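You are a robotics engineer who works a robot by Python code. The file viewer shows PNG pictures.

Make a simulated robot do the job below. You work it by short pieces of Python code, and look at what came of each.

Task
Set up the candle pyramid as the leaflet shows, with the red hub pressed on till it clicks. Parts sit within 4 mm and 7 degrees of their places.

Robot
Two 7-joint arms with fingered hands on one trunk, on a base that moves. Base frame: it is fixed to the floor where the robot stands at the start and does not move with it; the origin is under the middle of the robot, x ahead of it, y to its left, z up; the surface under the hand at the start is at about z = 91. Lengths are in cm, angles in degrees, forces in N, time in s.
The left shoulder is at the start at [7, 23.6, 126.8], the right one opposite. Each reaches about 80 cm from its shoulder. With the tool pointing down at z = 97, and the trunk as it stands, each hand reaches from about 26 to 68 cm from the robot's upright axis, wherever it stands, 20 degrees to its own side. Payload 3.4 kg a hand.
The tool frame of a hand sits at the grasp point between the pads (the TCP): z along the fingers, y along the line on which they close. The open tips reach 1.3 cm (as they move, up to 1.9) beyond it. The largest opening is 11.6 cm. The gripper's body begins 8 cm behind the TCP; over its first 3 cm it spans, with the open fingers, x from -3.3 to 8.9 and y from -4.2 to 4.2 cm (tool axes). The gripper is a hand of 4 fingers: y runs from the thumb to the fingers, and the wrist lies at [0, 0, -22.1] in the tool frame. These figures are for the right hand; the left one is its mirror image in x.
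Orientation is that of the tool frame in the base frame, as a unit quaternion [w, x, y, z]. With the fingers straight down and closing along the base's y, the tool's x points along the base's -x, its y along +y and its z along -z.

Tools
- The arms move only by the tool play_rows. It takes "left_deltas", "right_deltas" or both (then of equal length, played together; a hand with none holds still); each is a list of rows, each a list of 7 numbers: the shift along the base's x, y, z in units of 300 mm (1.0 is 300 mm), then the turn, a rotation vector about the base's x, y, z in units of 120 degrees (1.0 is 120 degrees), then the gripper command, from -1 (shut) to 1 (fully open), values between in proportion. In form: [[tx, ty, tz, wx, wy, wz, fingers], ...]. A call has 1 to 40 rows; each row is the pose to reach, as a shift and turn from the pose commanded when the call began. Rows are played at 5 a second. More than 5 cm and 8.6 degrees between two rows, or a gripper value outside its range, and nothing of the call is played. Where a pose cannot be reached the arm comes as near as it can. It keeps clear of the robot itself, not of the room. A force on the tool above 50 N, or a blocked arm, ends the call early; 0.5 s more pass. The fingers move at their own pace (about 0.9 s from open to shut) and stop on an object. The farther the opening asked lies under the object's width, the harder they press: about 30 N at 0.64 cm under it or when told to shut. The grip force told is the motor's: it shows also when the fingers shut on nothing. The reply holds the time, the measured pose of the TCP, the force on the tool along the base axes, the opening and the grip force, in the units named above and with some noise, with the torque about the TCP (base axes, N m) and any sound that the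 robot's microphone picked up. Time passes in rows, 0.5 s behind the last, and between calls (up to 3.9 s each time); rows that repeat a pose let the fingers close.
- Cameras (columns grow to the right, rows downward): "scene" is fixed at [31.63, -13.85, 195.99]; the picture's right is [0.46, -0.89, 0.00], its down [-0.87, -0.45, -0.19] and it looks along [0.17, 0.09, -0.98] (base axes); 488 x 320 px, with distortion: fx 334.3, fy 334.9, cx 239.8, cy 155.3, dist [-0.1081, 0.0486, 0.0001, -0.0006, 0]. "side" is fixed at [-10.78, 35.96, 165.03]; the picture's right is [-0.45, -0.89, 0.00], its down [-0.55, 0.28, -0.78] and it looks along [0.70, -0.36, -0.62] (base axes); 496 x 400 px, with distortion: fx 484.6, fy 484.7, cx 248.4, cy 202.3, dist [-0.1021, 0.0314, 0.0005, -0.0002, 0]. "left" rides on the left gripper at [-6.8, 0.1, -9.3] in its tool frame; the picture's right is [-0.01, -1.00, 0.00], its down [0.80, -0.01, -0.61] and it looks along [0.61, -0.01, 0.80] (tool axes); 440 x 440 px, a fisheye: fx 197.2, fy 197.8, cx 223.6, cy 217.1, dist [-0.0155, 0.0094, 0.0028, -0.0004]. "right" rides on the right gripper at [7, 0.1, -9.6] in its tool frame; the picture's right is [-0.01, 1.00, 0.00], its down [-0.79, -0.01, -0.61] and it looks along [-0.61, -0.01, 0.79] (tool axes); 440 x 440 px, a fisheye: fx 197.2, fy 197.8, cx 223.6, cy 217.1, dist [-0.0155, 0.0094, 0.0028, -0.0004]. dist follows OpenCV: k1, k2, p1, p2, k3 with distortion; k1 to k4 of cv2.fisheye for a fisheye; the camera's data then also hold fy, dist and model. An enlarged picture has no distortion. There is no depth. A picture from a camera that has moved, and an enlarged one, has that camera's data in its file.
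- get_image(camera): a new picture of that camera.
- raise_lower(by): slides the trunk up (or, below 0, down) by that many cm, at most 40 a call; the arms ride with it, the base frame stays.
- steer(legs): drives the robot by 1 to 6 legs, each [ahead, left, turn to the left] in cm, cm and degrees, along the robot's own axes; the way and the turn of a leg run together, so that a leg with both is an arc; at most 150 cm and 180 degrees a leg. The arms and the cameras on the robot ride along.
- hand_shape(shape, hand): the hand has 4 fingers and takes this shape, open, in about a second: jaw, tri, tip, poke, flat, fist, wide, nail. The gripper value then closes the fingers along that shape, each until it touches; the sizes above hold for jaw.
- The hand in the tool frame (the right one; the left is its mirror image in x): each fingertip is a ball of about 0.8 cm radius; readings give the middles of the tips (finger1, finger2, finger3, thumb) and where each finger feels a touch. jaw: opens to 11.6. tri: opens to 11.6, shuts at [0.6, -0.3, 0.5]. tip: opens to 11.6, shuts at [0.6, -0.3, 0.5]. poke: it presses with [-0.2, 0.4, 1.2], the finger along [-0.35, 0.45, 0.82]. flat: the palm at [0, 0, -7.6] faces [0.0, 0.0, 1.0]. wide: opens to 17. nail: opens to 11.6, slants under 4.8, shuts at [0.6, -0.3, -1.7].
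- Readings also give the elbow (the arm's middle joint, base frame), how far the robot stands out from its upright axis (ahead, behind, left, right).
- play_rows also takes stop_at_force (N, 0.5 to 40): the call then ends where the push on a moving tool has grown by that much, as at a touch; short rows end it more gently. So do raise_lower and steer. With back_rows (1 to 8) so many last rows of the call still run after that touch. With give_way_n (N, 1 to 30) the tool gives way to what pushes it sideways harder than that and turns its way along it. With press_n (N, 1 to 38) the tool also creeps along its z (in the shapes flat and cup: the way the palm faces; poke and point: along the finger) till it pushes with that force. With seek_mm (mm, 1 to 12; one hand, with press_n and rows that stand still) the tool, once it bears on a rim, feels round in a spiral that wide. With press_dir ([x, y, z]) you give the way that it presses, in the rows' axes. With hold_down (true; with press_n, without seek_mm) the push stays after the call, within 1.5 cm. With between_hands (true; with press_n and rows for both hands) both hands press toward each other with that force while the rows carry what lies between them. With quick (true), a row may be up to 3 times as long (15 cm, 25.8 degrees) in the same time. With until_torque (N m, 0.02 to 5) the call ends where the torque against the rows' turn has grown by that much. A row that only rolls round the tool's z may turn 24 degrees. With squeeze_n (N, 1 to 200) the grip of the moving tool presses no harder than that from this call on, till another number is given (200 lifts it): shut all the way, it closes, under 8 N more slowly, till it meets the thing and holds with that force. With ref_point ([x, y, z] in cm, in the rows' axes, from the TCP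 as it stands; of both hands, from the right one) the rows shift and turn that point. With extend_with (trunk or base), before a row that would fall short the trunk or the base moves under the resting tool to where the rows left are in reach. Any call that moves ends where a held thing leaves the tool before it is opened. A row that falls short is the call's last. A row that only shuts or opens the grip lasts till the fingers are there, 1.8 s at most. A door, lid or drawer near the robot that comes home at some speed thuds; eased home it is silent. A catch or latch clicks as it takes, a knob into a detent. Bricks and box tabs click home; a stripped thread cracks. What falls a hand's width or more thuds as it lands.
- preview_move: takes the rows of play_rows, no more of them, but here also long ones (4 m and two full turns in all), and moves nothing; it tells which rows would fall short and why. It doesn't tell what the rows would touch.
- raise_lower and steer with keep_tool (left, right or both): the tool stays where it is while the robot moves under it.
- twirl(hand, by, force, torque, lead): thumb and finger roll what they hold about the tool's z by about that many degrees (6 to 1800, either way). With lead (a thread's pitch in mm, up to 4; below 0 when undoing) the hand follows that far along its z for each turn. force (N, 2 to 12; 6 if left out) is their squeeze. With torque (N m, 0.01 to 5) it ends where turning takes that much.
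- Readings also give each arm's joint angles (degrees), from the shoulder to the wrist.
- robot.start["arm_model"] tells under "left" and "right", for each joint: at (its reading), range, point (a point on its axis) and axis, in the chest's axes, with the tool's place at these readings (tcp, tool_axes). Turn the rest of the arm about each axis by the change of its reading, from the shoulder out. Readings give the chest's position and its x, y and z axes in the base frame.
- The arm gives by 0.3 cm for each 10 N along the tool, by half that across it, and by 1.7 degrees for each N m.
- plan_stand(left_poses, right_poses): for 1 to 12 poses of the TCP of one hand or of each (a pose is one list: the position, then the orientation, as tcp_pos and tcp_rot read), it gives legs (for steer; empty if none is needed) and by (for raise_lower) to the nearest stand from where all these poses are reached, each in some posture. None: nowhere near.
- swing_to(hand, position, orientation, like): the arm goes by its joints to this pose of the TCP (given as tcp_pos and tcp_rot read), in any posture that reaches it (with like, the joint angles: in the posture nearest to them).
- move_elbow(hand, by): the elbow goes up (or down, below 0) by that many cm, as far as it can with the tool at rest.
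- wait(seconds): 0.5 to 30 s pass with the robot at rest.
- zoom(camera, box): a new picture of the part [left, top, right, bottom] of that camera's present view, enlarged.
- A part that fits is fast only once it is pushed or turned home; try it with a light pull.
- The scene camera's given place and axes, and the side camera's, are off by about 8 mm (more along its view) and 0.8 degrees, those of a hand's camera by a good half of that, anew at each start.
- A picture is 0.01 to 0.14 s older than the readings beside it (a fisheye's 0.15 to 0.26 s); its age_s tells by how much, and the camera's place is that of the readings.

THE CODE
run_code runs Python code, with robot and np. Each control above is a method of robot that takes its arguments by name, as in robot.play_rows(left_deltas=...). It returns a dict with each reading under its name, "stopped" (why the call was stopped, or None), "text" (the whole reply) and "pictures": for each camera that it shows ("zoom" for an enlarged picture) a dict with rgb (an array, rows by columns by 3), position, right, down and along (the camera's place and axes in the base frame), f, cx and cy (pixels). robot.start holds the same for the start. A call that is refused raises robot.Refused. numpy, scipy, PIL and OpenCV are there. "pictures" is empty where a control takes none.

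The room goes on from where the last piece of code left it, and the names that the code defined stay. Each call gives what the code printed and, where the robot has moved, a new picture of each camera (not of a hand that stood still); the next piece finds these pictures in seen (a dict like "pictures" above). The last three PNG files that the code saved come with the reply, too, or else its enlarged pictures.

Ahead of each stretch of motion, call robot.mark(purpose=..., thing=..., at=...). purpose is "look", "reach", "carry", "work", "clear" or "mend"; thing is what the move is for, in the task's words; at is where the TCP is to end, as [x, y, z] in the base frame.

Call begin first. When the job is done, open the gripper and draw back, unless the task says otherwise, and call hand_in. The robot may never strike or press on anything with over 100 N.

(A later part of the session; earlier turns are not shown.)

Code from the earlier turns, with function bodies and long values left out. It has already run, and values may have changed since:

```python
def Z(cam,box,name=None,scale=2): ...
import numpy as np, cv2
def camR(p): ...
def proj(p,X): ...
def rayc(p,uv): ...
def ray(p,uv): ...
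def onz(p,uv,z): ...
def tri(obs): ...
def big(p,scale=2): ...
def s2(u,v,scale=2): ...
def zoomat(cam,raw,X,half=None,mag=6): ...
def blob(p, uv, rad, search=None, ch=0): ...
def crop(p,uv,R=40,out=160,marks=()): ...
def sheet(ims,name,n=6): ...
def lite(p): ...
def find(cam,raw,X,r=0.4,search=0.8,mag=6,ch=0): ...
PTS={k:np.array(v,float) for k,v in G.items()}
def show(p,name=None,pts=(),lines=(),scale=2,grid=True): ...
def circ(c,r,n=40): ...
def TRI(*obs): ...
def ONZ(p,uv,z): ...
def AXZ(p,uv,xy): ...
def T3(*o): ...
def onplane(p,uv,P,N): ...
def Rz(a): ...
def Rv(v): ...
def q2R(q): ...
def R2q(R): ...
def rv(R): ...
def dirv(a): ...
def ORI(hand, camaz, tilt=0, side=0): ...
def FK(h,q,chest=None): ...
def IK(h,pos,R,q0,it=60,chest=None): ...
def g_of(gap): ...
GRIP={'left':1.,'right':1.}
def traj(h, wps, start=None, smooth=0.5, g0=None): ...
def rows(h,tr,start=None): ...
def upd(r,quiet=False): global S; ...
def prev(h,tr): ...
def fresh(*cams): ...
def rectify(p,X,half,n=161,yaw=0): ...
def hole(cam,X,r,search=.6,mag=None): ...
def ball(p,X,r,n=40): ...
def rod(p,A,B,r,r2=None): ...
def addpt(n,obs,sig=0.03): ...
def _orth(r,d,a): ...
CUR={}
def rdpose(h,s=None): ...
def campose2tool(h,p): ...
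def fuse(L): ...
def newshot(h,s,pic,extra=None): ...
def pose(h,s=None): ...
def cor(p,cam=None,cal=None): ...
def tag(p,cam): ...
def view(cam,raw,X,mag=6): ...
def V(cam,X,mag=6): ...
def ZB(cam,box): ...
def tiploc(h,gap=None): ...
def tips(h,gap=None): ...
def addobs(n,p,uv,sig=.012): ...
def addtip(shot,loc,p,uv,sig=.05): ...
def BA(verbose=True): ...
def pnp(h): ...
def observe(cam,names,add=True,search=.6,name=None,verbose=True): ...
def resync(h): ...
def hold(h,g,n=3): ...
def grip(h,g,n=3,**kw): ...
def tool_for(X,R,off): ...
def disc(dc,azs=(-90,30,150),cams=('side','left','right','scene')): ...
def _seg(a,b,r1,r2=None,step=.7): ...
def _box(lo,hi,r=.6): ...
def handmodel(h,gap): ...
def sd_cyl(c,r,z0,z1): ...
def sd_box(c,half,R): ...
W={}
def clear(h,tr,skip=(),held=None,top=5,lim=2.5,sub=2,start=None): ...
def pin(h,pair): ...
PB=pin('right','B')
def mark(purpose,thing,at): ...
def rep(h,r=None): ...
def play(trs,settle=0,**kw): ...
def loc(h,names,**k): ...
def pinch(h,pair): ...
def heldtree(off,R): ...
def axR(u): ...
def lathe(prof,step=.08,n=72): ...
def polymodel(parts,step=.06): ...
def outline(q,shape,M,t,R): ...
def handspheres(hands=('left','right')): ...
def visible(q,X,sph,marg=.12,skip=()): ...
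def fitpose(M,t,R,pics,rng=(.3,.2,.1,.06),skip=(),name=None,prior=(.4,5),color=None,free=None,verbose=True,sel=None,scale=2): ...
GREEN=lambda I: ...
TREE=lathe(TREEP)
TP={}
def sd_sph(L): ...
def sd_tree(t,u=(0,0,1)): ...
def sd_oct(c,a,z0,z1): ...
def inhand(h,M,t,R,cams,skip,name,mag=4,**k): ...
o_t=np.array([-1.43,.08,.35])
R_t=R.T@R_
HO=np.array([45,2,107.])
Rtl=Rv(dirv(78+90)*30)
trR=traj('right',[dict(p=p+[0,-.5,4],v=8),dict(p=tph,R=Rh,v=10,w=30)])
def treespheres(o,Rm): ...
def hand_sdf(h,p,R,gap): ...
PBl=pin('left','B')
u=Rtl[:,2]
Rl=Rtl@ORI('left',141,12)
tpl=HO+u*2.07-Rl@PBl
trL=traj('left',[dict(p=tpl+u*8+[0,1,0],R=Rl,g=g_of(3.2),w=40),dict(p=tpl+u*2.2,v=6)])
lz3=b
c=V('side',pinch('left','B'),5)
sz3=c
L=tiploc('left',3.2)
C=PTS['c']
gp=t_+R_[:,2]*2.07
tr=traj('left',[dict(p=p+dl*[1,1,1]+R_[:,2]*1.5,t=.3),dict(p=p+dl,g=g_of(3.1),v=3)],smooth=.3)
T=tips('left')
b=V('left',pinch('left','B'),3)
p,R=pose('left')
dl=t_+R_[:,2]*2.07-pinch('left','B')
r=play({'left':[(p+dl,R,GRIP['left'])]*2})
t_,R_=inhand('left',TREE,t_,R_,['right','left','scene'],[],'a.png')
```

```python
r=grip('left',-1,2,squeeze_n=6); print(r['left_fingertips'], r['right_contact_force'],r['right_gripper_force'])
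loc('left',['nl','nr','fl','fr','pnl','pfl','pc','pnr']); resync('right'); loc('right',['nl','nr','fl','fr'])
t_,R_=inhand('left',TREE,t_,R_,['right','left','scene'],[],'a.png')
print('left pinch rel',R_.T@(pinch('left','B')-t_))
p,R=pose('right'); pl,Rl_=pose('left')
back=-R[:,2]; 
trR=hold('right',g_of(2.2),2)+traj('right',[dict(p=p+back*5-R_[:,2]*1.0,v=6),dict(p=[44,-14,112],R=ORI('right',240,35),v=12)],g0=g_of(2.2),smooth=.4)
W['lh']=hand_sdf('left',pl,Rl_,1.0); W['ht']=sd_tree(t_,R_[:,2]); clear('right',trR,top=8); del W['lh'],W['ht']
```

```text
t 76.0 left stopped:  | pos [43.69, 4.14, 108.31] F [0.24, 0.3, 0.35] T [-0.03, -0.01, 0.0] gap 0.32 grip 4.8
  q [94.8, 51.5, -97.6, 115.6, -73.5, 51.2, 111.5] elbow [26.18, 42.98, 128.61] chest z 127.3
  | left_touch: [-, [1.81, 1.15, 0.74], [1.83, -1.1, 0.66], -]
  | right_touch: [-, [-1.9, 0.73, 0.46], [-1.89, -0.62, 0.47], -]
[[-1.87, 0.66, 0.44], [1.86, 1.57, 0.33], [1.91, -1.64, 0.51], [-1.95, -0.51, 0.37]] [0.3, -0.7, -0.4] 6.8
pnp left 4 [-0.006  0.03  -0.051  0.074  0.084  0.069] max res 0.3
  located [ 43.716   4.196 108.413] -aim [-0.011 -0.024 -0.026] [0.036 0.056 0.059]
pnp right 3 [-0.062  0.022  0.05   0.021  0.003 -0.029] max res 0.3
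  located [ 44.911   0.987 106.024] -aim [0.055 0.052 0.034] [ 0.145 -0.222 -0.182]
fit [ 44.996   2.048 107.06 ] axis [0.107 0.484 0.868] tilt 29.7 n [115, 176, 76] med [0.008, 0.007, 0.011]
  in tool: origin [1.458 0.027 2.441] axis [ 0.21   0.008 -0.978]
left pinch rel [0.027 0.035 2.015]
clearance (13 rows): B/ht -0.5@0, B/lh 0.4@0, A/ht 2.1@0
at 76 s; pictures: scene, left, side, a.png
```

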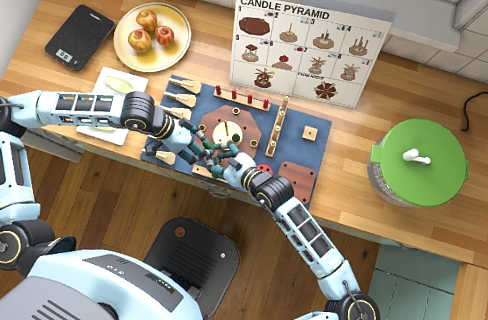

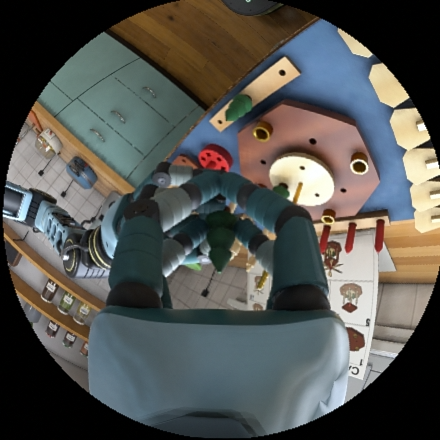

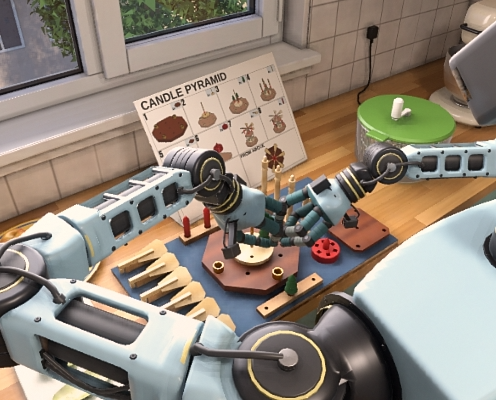

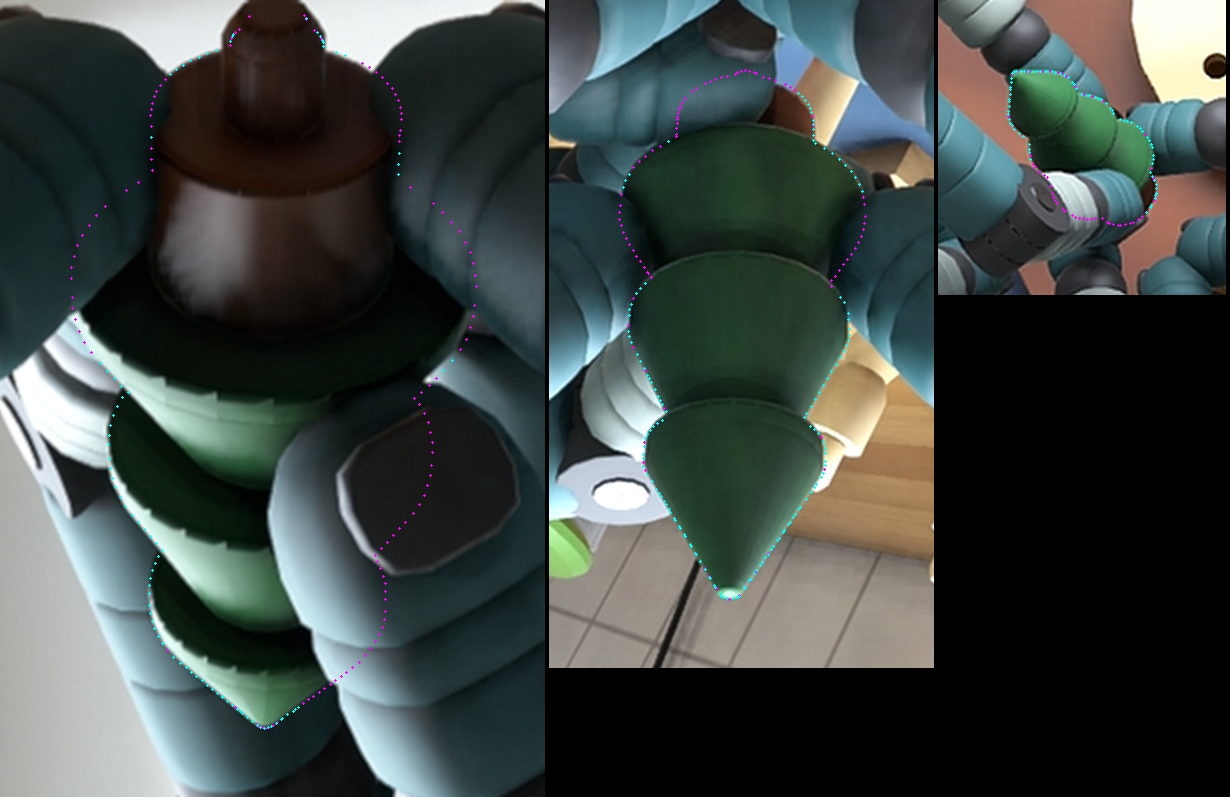

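```python
Rp=ORI('right',190,14)
wait_p=np.array([*PTS['P1'][:2],110.5])-Rp@PB
trR=hold('right',g_of(2.2),2)+traj('right',[dict(p=p+back*5-R_[:,2]*1.0,v=6),dict(p=[46,-9.5,112],R=ORI('right',232,38),v=12),dict(p=wait_p,R=Rp,g=g_of(3))],g0=g_of(2.2),smooth=.4)
W['lh']=hand_sdf('left',pl,Rl_,1.0); W['ht']=sd_tree(t_,R_[:,2]); clear('right',trR,top=8); del W['lh'],W['ht']
mark('clear','fallen tree',wait_p)
r=play({'right':trR})
loc('right',['nl','nr','fl','fr','pfl','pnl','pc'])
loc('left',['nl','nr','fl','fr']) if False else None
t_,R_=inhand('left',TREE,t_,R_,['left','scene','side'],[],'a.png')
TH=disc(np.array([C[0],C[1],95.97]),azs=(30,150))
```

```text
clearance (19 rows): B/ht -0.5@0, B/lh 0.4@0, A/ht 2.1@0
t 80.9 right stopped:  | pos [53.16, -11.61, 110.58] F [0.6, -0.2, -0.5] T [0.02, 0.0, -0.03] gap 2.85 grip 0.0
  q [94.1, 36.9, -86.2, 97.9, -96.8, 87.0, 141.0] elbow [30.63, -37.83, 128.97] chest z 127.11
  | left_touch: [-, [1.86, 1.23, 0.61], [1.79, -0.78, 0.55], -]
  est [ 53.201 -11.61  110.56 ] est-aim [-0.034 -0.037  0.059] rot err [0.039 0.092 0.059]
pnp right 6 [-0.04   0.051  0.012  0.111 -0.001  0.472] max res 0.5
  located [ 53.161 -11.558 110.572] -aim [-0.074  0.014  0.071] [0.15  0.091 0.532]
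fit [ 44.744   1.944 106.971] axis [0.157 0.469 0.869] tilt 29.6 n [190, 83, 17] med [0.009, 0.011, 0.032]
  in tool: origin [1.27  0.207 2.56 ] axis [ 0.258 -0.011 -0.966]
150 [50.71   3.664 96.034] [0.036 0.043 0.013 0.023]
at 81 s; pictures: scene, right, side, a.png
```

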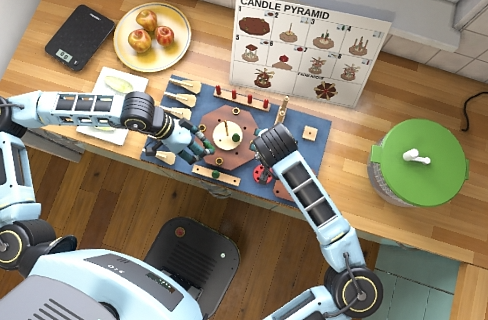

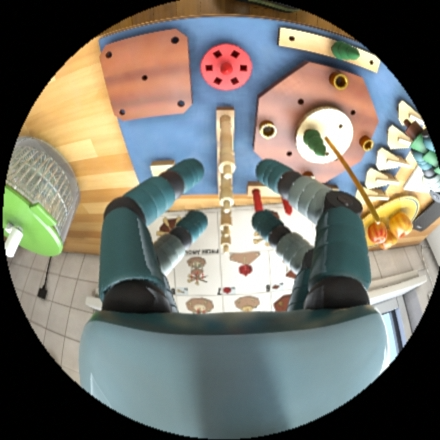

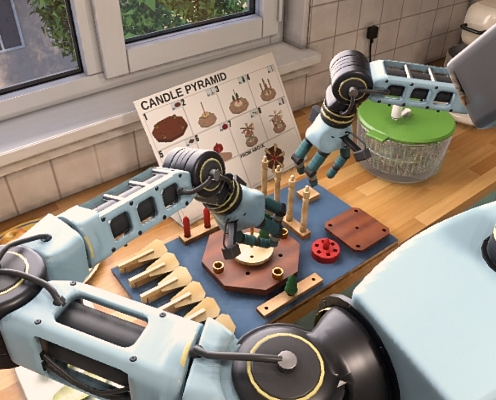

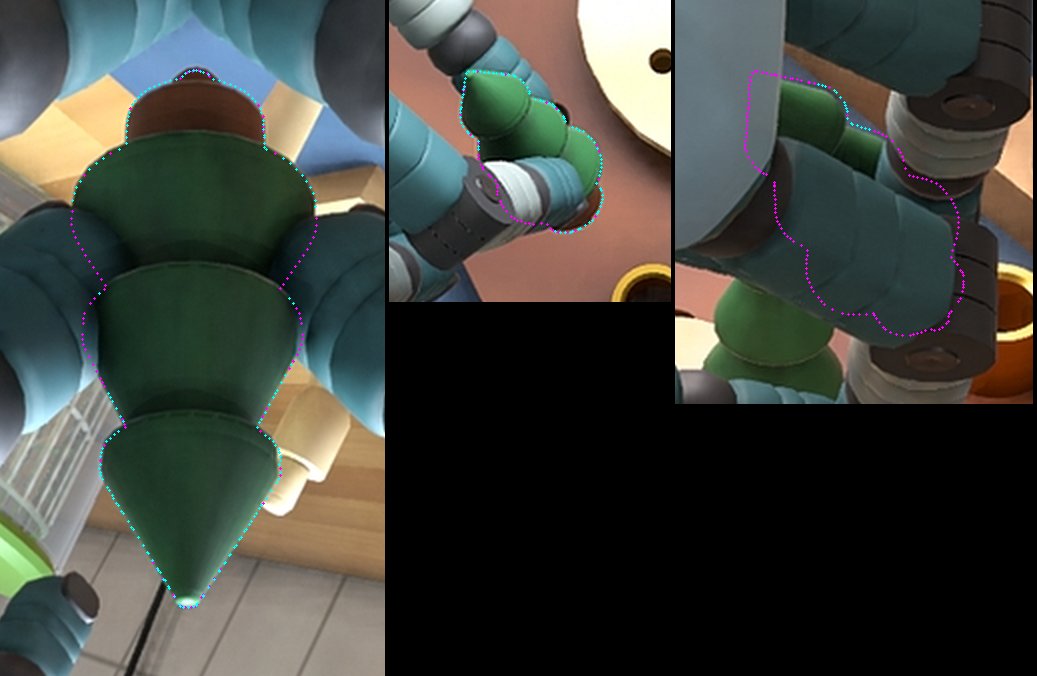

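```python
resync('left'); loc('left',['nl','nr','fl','fr'])
t_,R_=inhand('left',TREE,t_,R_,['left','scene'],[],None)
for cam in ['side','scene','left','right']:
    h=hole(cam,[50.72,3.72,95.98],.335,.5); print(cam,h and (h['X'],h['ok']))
H2=np.array([50.71,3.71,95.98])
p,R=pose('left'); o_t=R.T@(t_-p); R_t=R.T@R_
R2=axR(R_[:,2]).T@R; tp=H2+[0,0,1.2]-R2@o_t
tr=traj('left',[dict(p=tp+[-1.2,.8,4],R=R2,v=9,w=25),dict(p=tp+[0,0,1.5],v=6),dict(p=tp,v=3)])
clear('left',tr,held=treespheres(o_t,R_t)); clear('left',[(tp-[0,0,1.2],R2,g_of(3.3))],start=(tp-[0,0,1.2],R2))
mark('carry','fallen tree',tp-[0,0,1.2])
r=play({'left':tr},settle=4)
loc('left',['nl','nr','fl','fr']); resync('right'); loc('right',['nl','nr','fl','fr','pc','pnl'])
p,R=pose('left')
t_,R_=inhand('left',TREE,p+R@o_t,R@R_t,['left','right','scene','side'],['disc'],'a.png')
for cam in ['side','scene','left','right']:
    h=hole(cam,H2,.335,.3); print(cam,h and (h['X'],h['ok']))
print('peg tip - hole',t_-R_[:,2]*.62-H2)
b=V('right',H2+[0,0,1],8); show(b,'b.png',pts=[H2,t_-R_[:,2]*.62])
```

```text
pnp left 3 [-0.028 -0.005  0.069 -0.051  0.014  0.022] max res 0.6
  located [ 43.727   4.221 108.297] -aim [ 0.     0.001 -0.142] [ 0.076 -0.05   0.043]
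fit [ 44.765   1.973 106.858] axis [0.155 0.467 0.87 ] tilt 29.5 n [191, 82] med [0.009, 0.012]
  in tool: origin [1.276 0.202 2.557] axis [ 0.258 -0.01  -0.966]
side (array([50.724,  3.673, 95.98 ]), np.True_)
scene (array([50.726,  3.688, 95.98 ]), np.True_)
left (array([50.724,  3.673, 95.98 ]), np.True_)
right (array([50.725,  3.682, 95.98 ]), np.True_)
clearance (14 rows): held/disc 0.6@13, held/spindle 1.3@11, B/spindle 1.6@11, block/spindle 2.0@11, held/base 2.1@13
clearance (1 rows): B/disc 1.3@0, A/disc 1.7@0, A/cup100 1.8@0, A/base 1.9@0, block/spindle 2.0@0
t 84.5 left stopped:  | pos [49.38, 4.9, 99.29] F [0.08, 0.34, -0.1] T [0.0, 0.01, 0.0] gap 0.24 grip 5.7
  q [98.4, 29.6, -110.5, 102.0, -95.7, 60.2, 124.2] elbow [32.25, 34.73, 129.9] chest z 127.06
  | left_touch: [-, [1.86, 1.19, 0.5], [1.74, -0.79, 0.45], -]
  est [49.419  4.952 99.31 ] est-aim [ 0.044 -0.112 -0.013] rot err [ 0.048 -0.114 -0.055]
pnp left 1 [-0.054 -0.078  0.003 -0.03   0.023  0.01 ] max res 0.5
  located [49.365  4.874 99.312] -aim [-0.01 -0.19 -0.01] [ 0.019 -0.091 -0.045]
pnp right 5 [-0.064 -0.035 -0.008 -0.079  0.063 -0.003] max res 0.2
  located [ 53.193 -11.731 110.536] -aim [-0.042 -0.158  0.034] [-0.073  0.215  0.048]
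fit [50.64   3.548 97.213] axis [-0.001  0.002  1.   ] tilt 0.1 n [196, 117, 30, 37] med [0.016, 0.016, 0.006, 0.008]
  in tool: origin [1.224 0.22  2.499] axis [ 0.257 -0.013 -0.966]
side (array([50.178,  3.793, 95.98 ]), np.False_)
scene (array([50.951,  4.153, 95.98 ]), np.False_)
left None
right (array([50.855,  3.98 , 95.98 ]), np.False_)
peg tip - hole [-0.069 -0.164  0.613]
at 85 s; pictures: scene, left, side, a.png, b.png
```

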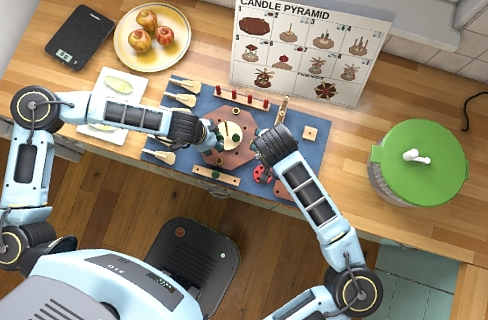

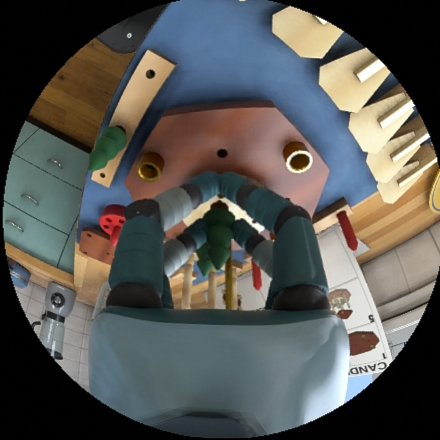

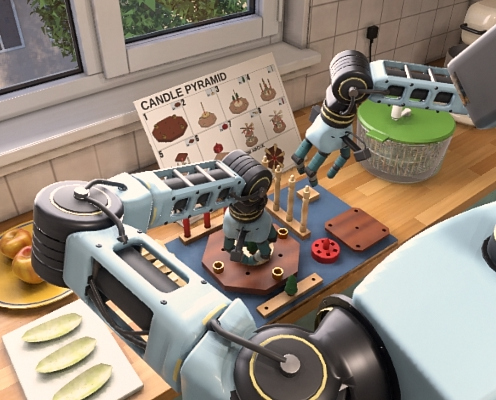

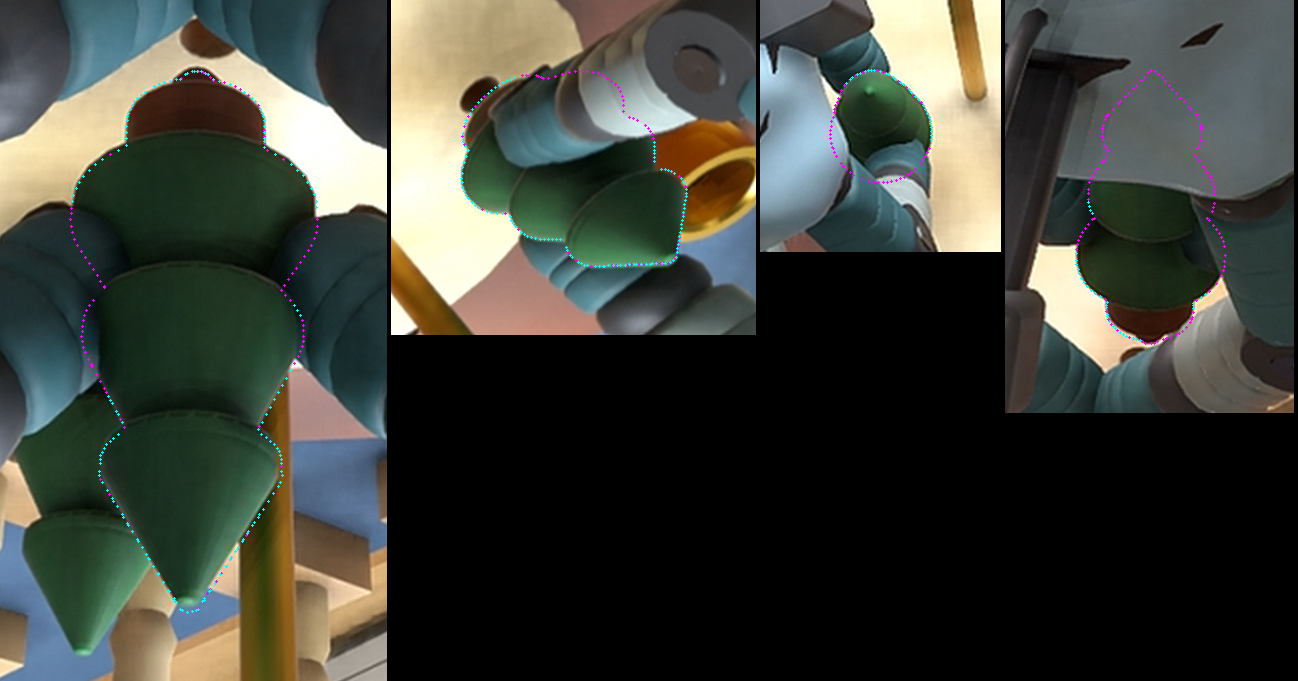

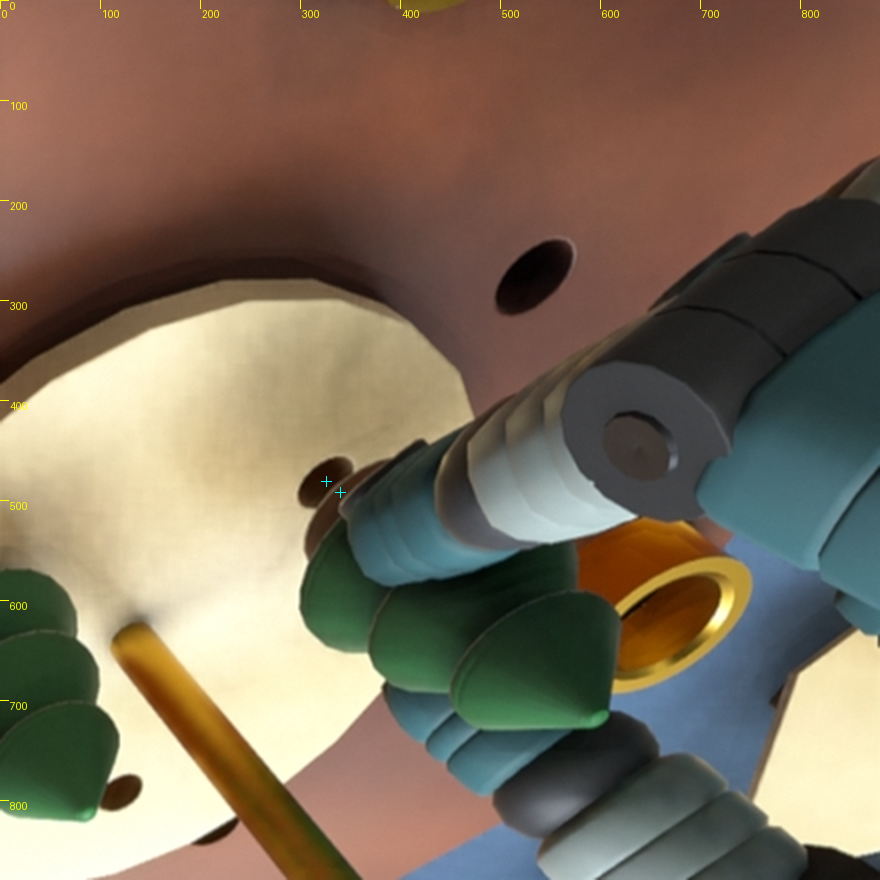

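```python
H2=np.array([50.724,3.68,95.98])
p,R=pose('left'); e=t_-R_[:,2]*.62-H2; dl=-e*[1,1,0]; dz=H2[2]-t_[2]
tr=traj('left',[dict(p=p+dl+[0,0,-.25],t=.4),dict(p=p+dl+[0,0,dz-.03],v=1.3)],smooth=.2)
r=play({'left':tr},stop_at_force=2.5,settle=3)
loc('left',['nl','nr','fl','fr']); resync('right'); loc('right',['nl','nr','fl','fr','pc','pnl'])
t_,R_=inhand('left',TREE,t_+dl+[0,0,dz],np.eye(3),['left','right','scene','side'],['disc'],'a.png')
print('foot - hole',t_-H2)
b=V('right',C+[0,0,6],3); show(b,'b.png',pts=[H2],lines=rod(b,C,C+[0,0,16],.3))
```

```text
t 86.7 left stopped:  | pos [49.58, 5.21, 98.01] F [0.01, -0.06, -0.21] T [0.01, -0.01, 0.0] gap 0.22 grip 6.0
  q [97.1, 29.5, -111.2, 101.3, -96.9, 59.1, 124.1] elbow [32.33, 34.68, 129.05] chest z 127.06
  | left_touch: [-, [1.77, 1.2, 0.64], [1.83, -0.77, 0.45], -]
  est [49.481  5.075 98.039] est-aim [ 0.033  0.067 -0.011] rot err [ 0.038 -0.036 -0.005]
pnp left 1 [ 0.052 -0.036  0.045 -0.011 -0.013  0.001] max res 0.9
  located [49.533  5.039 98.084] -aim [0.084 0.031 0.035] [ 0.027 -0.05  -0.004]
pnp right 5 [-0.064 -0.035 -0.012 -0.083  0.064 -0.001] max res 0.2
  located [ 53.188 -11.73  110.536] -aim [-0.046 -0.157  0.035] [-0.076  0.216  0.052]
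fit [50.778  3.754 96.018] axis [ 0.007 -0.005  1.   ] tilt 0.5 n [184, 109, 29, 32] med [0.015, 0.014, 0.011, 0.016]
  in tool: origin [1.184 0.209 2.455] axis [ 0.267 -0.013 -0.963]
foot - hole [0.054 0.074 0.038]
at 87 s; pictures: scene, left, side, a.png, b.png
```

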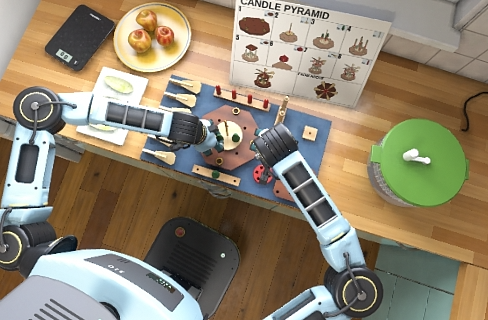

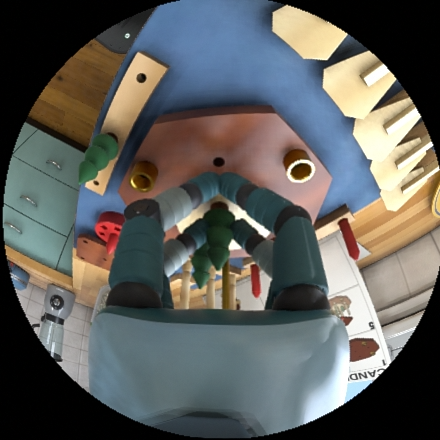

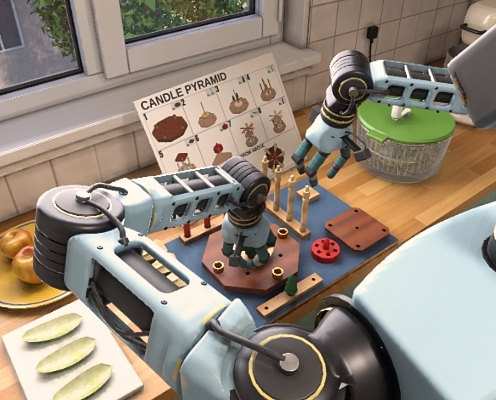

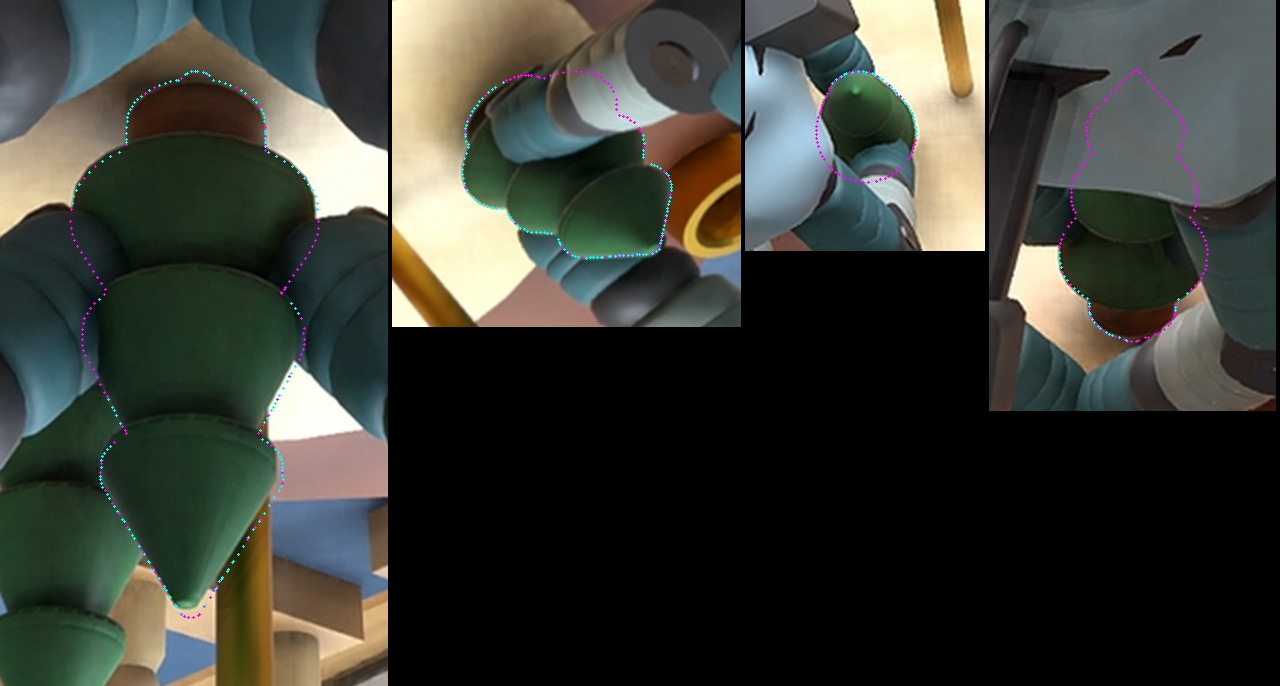

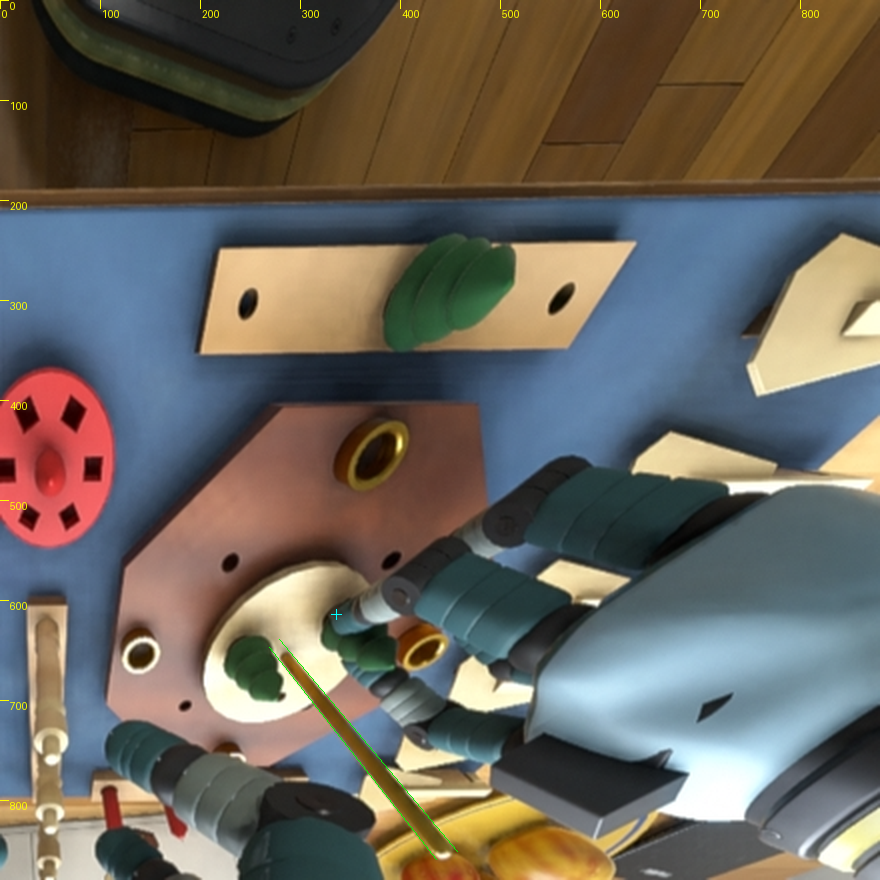

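```python
W['T150']=sd_tree(H2)
p,R=pose('left')
tr1=hold('left',g_of(3.4),2)+traj('left',[dict(p=p+dirv(141)*1.3+[0,0,4.8],v=9)],g0=g_of(3.4),smooth=.3)
clear('left',tr1); mark('clear','second tree',tr1[-1][0])
r=play({'left':tr1})
Rt=ORI('left',152,12); gp=TP['treeM']+[0,0,2.07]; tp=gp-Rt@PBl
tr=traj('left',[dict(p=tp+[1,1,7],R=Rt,v=12),dict(p=tp+[0,0,4],v=8),dict(p=tp+[0,0,.6],v=4)]); clear('left',tr)
mark('reach','third tree',tp)
r=play({'left':tr},settle=3)
loc('left',['nl','nr','fl','fr','pc','pnl','pfl']); resync('right'); loc('right',['nl','nr','fl','fr','pc','pnl'])
t_,R_=inhand('left',TREE,TP['treeM'],np.eye(3),['left','right','scene','side'],['treeM'],'a.png')
print('pinch rel',pinch('left','B')-t_)
b=V('side',C+[0,0,8],4); show(b,'c.png',pts=[H2],lines=rod(b,C,C+[0,0,16],.3))
```

```text
clearance (7 rows): B/T150 -0.4@0, B/disc 1.3@0, A/disc 1.4@0, A/cup100 1.6@0, A/T150 1.7@0
t 89.3 left stopped:  | pos [48.5, 6.13, 102.79] F [0.5, 0.9, 0.5] T [0.0, 0.05, 0.02] gap 3.28 grip 0.1
  q [101.8, 33.4, -108.0, 106.1, -92.9, 64.0, 123.5] elbow [30.98, 36.32, 131.12] chest z 127.06
  est [ 48.556   5.928 102.85 ] est-aim [ 0.034  0.071 -0.034] rot err [-0.007  0.026 -0.057]
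clearance (13 rows): B/treeM 0.7@12, B/base 0.9@12, A/track 1.1@12, B/cup190 1.2@11, B/T150 1.8@1
t 92.5 left stopped:  | pos [39.28, 0.92, 95.71] F [0.27, -0.18, 0.18] T [0.0, 0.01, 0.04] gap 3.28 grip 0.1
  q [96.6, 21.6, -114.4, 114.8, -105.9, 62.9, 159.9] elbow [33.22, 31.18, 128.9] chest z 127.3
  est [39.353  1.022 95.709] est-aim [-0.014 -0.077  0.027] rot err [-0.095  0.16   0.113]
pnp left 1 [-0.013 -0.046  0.011 -0.009 -0.009 -0.047] max res 0.2
  located [39.34   0.976 95.72 ] -aim [-0.027 -0.123  0.038] [-0.104  0.151  0.066]
pnp right 5 [-0.068 -0.039 -0.011 -0.06   0.042  0.005] max res 0.3
  located [ 53.184 -11.759 110.527] -aim [-0.051 -0.186  0.026] [-0.049  0.196  0.057]
fit [41.102  0.178 92.963] axis [-0.002  0.001  1.   ] tilt 0.1 n [231, 117, 39, 72] med [0.01, 0.013, 0.011, 0.016]
  in tool: origin [ 1.32  -0.128  3.096] axis [ 0.204  0.003 -0.979]
pinch rel [-0.051 -0.109  2.685]
at 93 s; pictures: scene, left, side, a.png, c.png
```

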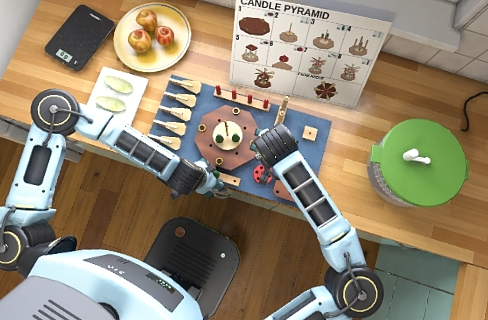

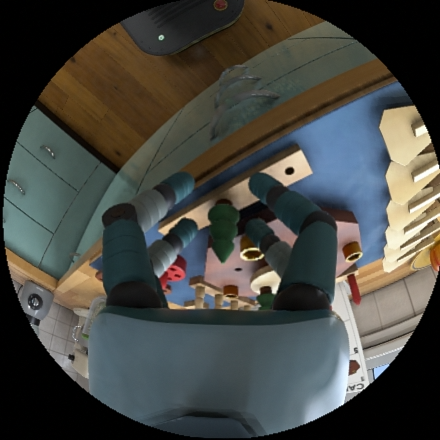

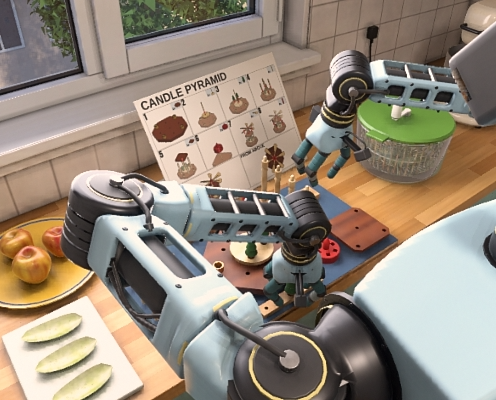

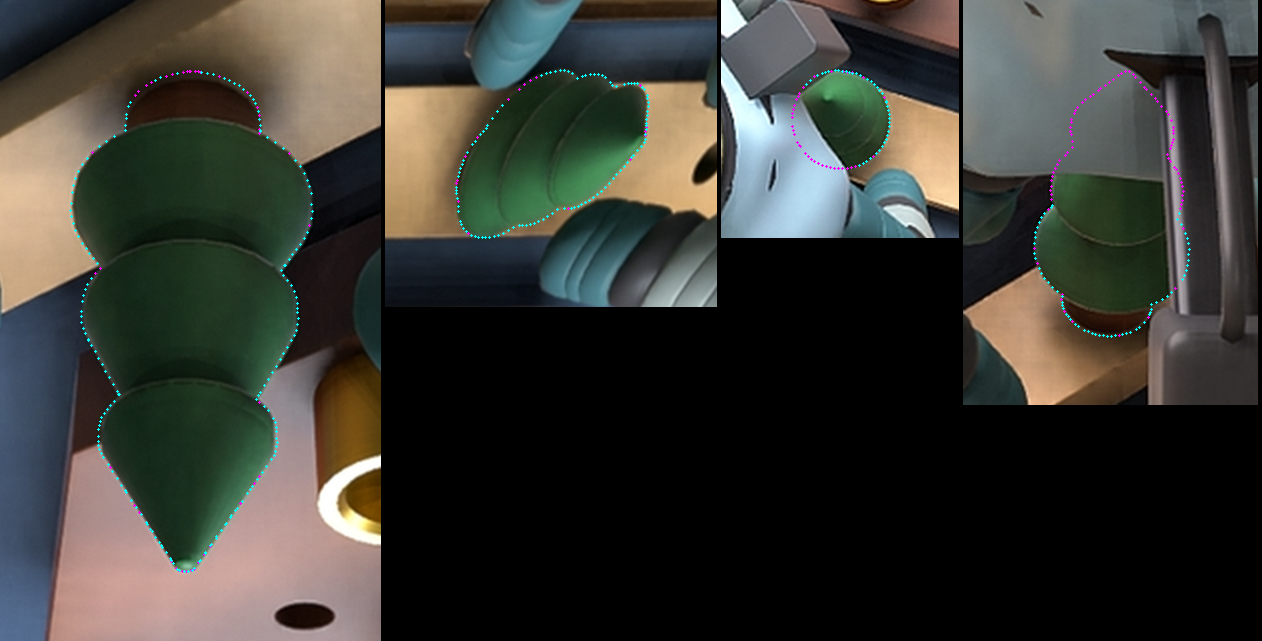

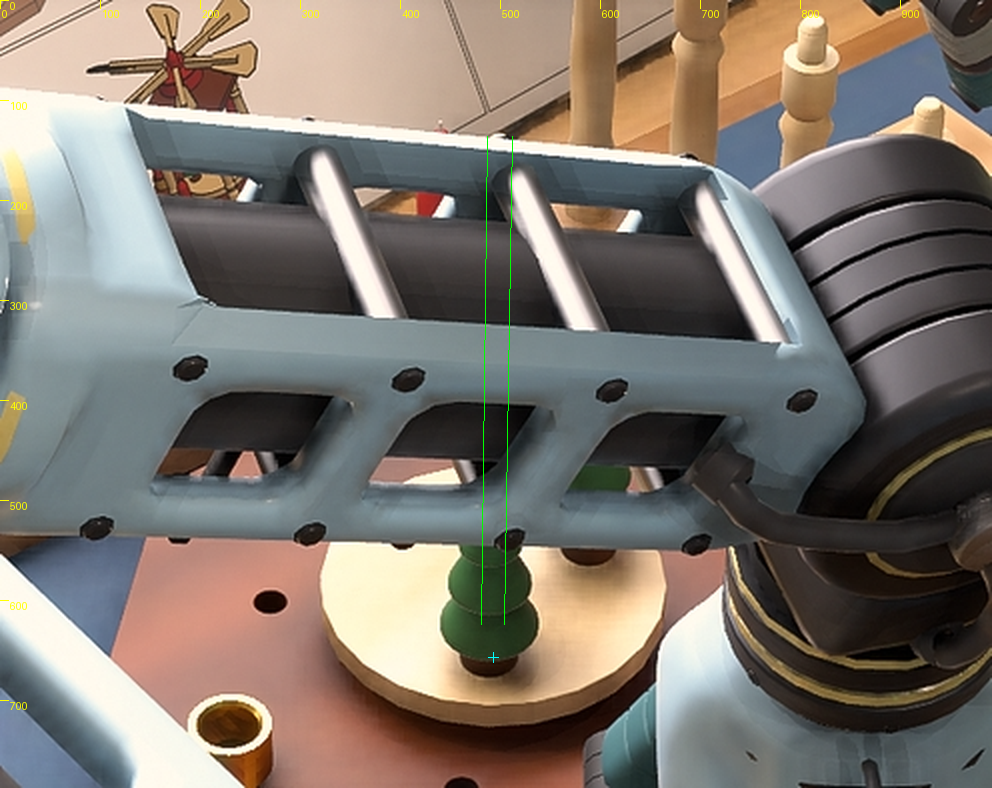

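```python
def closeon(h,pair,target,gap,sq,gain=.75,t=.4):
    p,R=pose(h); dl=target-pinch(h,pair); dl[:2]*=gain
    tr=traj(h,[dict(p=p+dl,g=g_of(gap),t=t)],smooth=.2); tr+=[(tr[-1][0],R,tr[-1][2])]+[(tr[-1][0],R,-1)]*2
    r=play({h:tr},squeeze_n=sq); print('  tips',r[h+'_fingertips']); return r
r=closeon('left','B',t_+[0,0,2.07],3.0,6)
loc('left',['nl','nr','fl','fr','pc','pnl','pfl']); resync('right'); loc('right',['nl','nr','fl','fr','pc','pnl'])
t_,R_=inhand('left',TREE,t_,np.eye(3),['left','right','scene','side'],['treeM'],'a.png')
print('pinch rel',R_.T@(pinch('left','B')-t_))
for cam in ['side','scene','left','right']:
    h=hole(cam,[55.53,3.99,95.97],.335,.5); print(cam,h and (h['X'],h['ok']))
```

```text
t 95.1 left stopped:  | pos [39.39, 0.96, 94.96] F [0.22, 0.29, 0.47] T [0.01, -0.03, -0.01] gap 0.41 grip 4.8
  q [95.9, 21.5, -114.9, 114.4, -106.7, 62.4, 160.0] elbow [33.48, 31.08, 128.99] chest z 127.3
  | left_touch: [-, [1.78, 0.93, 0.63], [1.83, -1.01, 0.7], -]
  est [39.391  1.043 95.083] est-aim [ 0.012 -0.015 -0.022] rot err [ 0.017 -0.01   0.032]
  tips [[-1.84, 0.63, 0.38], [1.89, 1.45, 0.37], [1.91, -1.52, 0.47], [-1.93, -0.53, 0.36]]
pnp left 1 [ 0.015 -0.006  0.041 -0.016 -0.047 -0.001] max res 0.5
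  located [39.406  1.037 95.123] -aim [ 0.028 -0.021  0.018] [ 0.001 -0.057  0.031]
pnp right 5 [-0.064 -0.03  -0.005 -0.079  0.056  0.003] max res 0.2
  located [ 53.183 -11.745 110.534] -aim [-0.052 -0.172  0.033] [-0.068  0.207  0.056]
fit [41.113  0.071 92.959] axis [-0.009  0.005  1.   ] tilt 0.6 n [181, 96, 30, 38] med [0.009, 0.012, 0.013, 0.024]
  in tool: origin [1.469 0.05  2.524] axis [ 0.197  0.002 -0.98 ]
pinch rel [0.023 0.049 2.094]
side (array([55.3  ,  4.341, 95.97 ]), np.False_)
scene (array([55.531,  4.04 , 95.97 ]), np.False_)
left None
right (array([55.518,  3.476, 95.97 ]), np.False_)
at 95 s; pictures: scene, left, side, a.png
```

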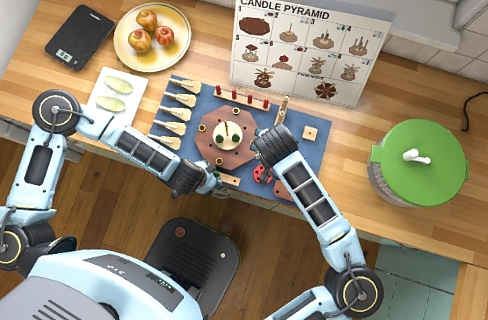

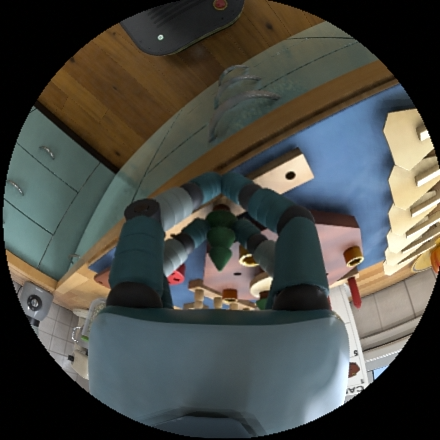

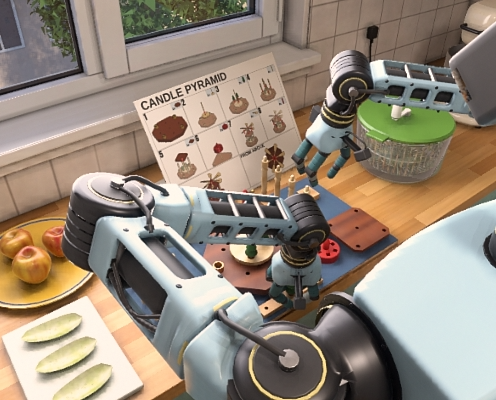

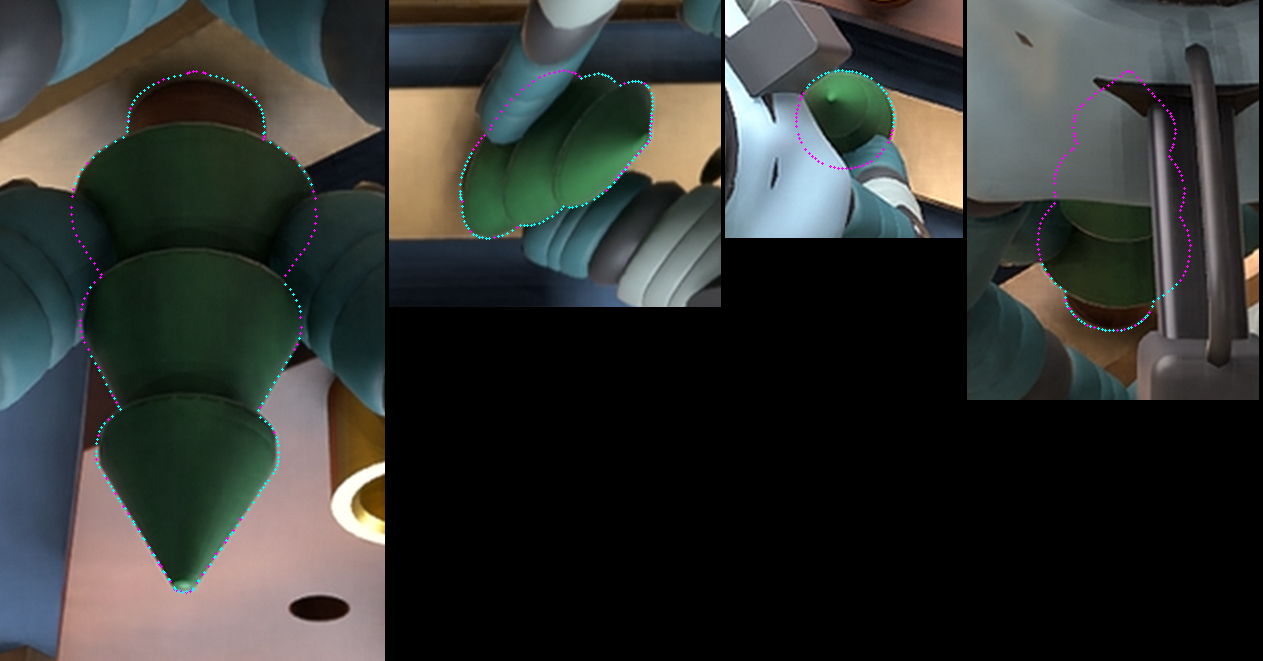

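```python
del W['treeM']
H3=np.array([55.53,3.96,95.97])
p,R=pose('left'); o_t=R.T@(t_-p); R_t=R.T@R_
def Rg_(g): return Rz(g-152)@axR(R_[:,2]).T@R
R2=Rg_(50); tp=H3+[0,0,1.2]-R2@o_t
def wp(X,g,**k): return dict(p=np.array(X)-Rg_(g)@o_t,R=Rg_(g),**k)
tr=traj('left',[dict(p=p+[0,0,1.5],v=4),wp(t_+[0,.5,5.5],150,v=10),wp([47,8.8,99.5],112,v=12),wp([54.5,8.6,99.5],68,v=12),wp(H3+[.4,.6,2.8],50,v=8),wp(H3+[0,0,2.3],50,v=4),dict(p=tp,v=3)])
clear('left',tr,held=treespheres(o_t,R_t),top=8); clear('left',[(tp-[0,0,1.2],R2,g_of(3.3))],start=(tp-[0,0,1.2],R2)); prev('left',tr)
```

```text
clearance (24 rows): held/track -0.6@0, held/mat 0.3@0, held/disc 0.5@23, A/track 1.0@0, held/spindle 1.3@22, B/track 1.4@0, block/spindle 1.4@22, A/mat 1.4@0
clearance (1 rows): A/cup10 0.9@0, B/disc 1.3@0, block/spindle 1.4@0, B/T150 1.5@0, A/disc 1.7@0
24 rows; every row is in reach
at 95 s; pictures: scene, side
```

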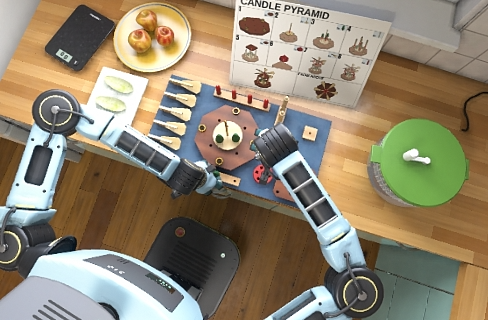

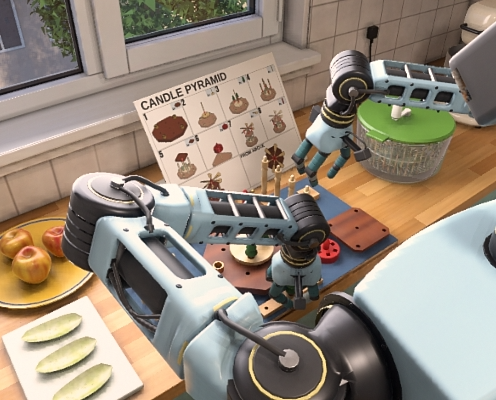

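```python
mark('carry','third tree',tp-[0,0,1.2])
r=play({'left':tr},settle=4)
loc('left',['nl','nr','fl','fr']); resync('right'); loc('right',['nl','nr','fl','fr','pc','pnl'])
p,R=pose('left')
t_,R_=inhand('left',TREE,p+R@o_t,R@R_t,['left','right','scene','side'],['disc'],'a.png')
for cam in ['side','scene','left','right']:
    h=hole(cam,H3,.335,.3); print(cam,h and (h['X'],h['ok']))
print('peg tip - hole',t_-R_[:,2]*.62-H3)
b=V('side',H3+[0,0,1],6); show(b,'b.png',pts=[H3,t_-R_[:,2]*.62],lines=[circ(H3,.335)])
c=V('left',H3+[0,0,.5],8); show(c,'c.png',pts=[H3,t_-R_[:,2]*.62],lines=[circ(H3,.335)])
```

```text
t 101.5 left stopped:  | pos [56.78, 5.5, 99.23] F [-0.06, -0.11, -0.08] T [-0.01, 0.01, 0.03] gap 0.21 grip 6.1
  q [88.2, 11.0, -100.5, 51.4, -72.9, 80.3, -1.8] elbow [34.28, 26.0, 125.85] chest z 127.43
  | left_touch: [-, [1.84, 1.0, 0.47], [1.89, -0.94, 0.52], -]
  est [56.805  5.461 99.314] est-aim [-0.01   0.049 -0.04 ] rot err [-0.354 -0.007  0.093]
pnp left 1 [-0.031 -0.089  0.044 -0.025  0.015  0.006] max res 0.5
  located [56.774  5.372 99.359] -aim [-0.041 -0.04   0.004] [-0.38   0.008  0.099]
pnp right 5 [-0.066 -0.04  -0.013 -0.067  0.048  0.004] max res 0.3
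  located [ 53.191 -11.758 110.525] -aim [-0.044 -0.186  0.024] [-0.053  0.201  0.058]
fit [55.488  3.882 97.055] axis [ 0.005 -0.009  1.   ] tilt 0.6 n [183, 106, 38, 100] med [0.011, 0.011, 0.015, 0.012]
  in tool: origin [1.461 0.039 2.654] axis [ 0.206 -0.012 -0.978]
side (array([55.894,  3.652, 95.97 ]), np.False_)
scene (array([55.916,  3.591, 95.97 ]), np.False_)
left None
right (array([55.597,  3.604, 95.97 ]), np.False_)
peg tip - hole [-0.045 -0.072  0.465]
at 101 s; pictures: scene, left, side, a.png, b.png, c.png
```

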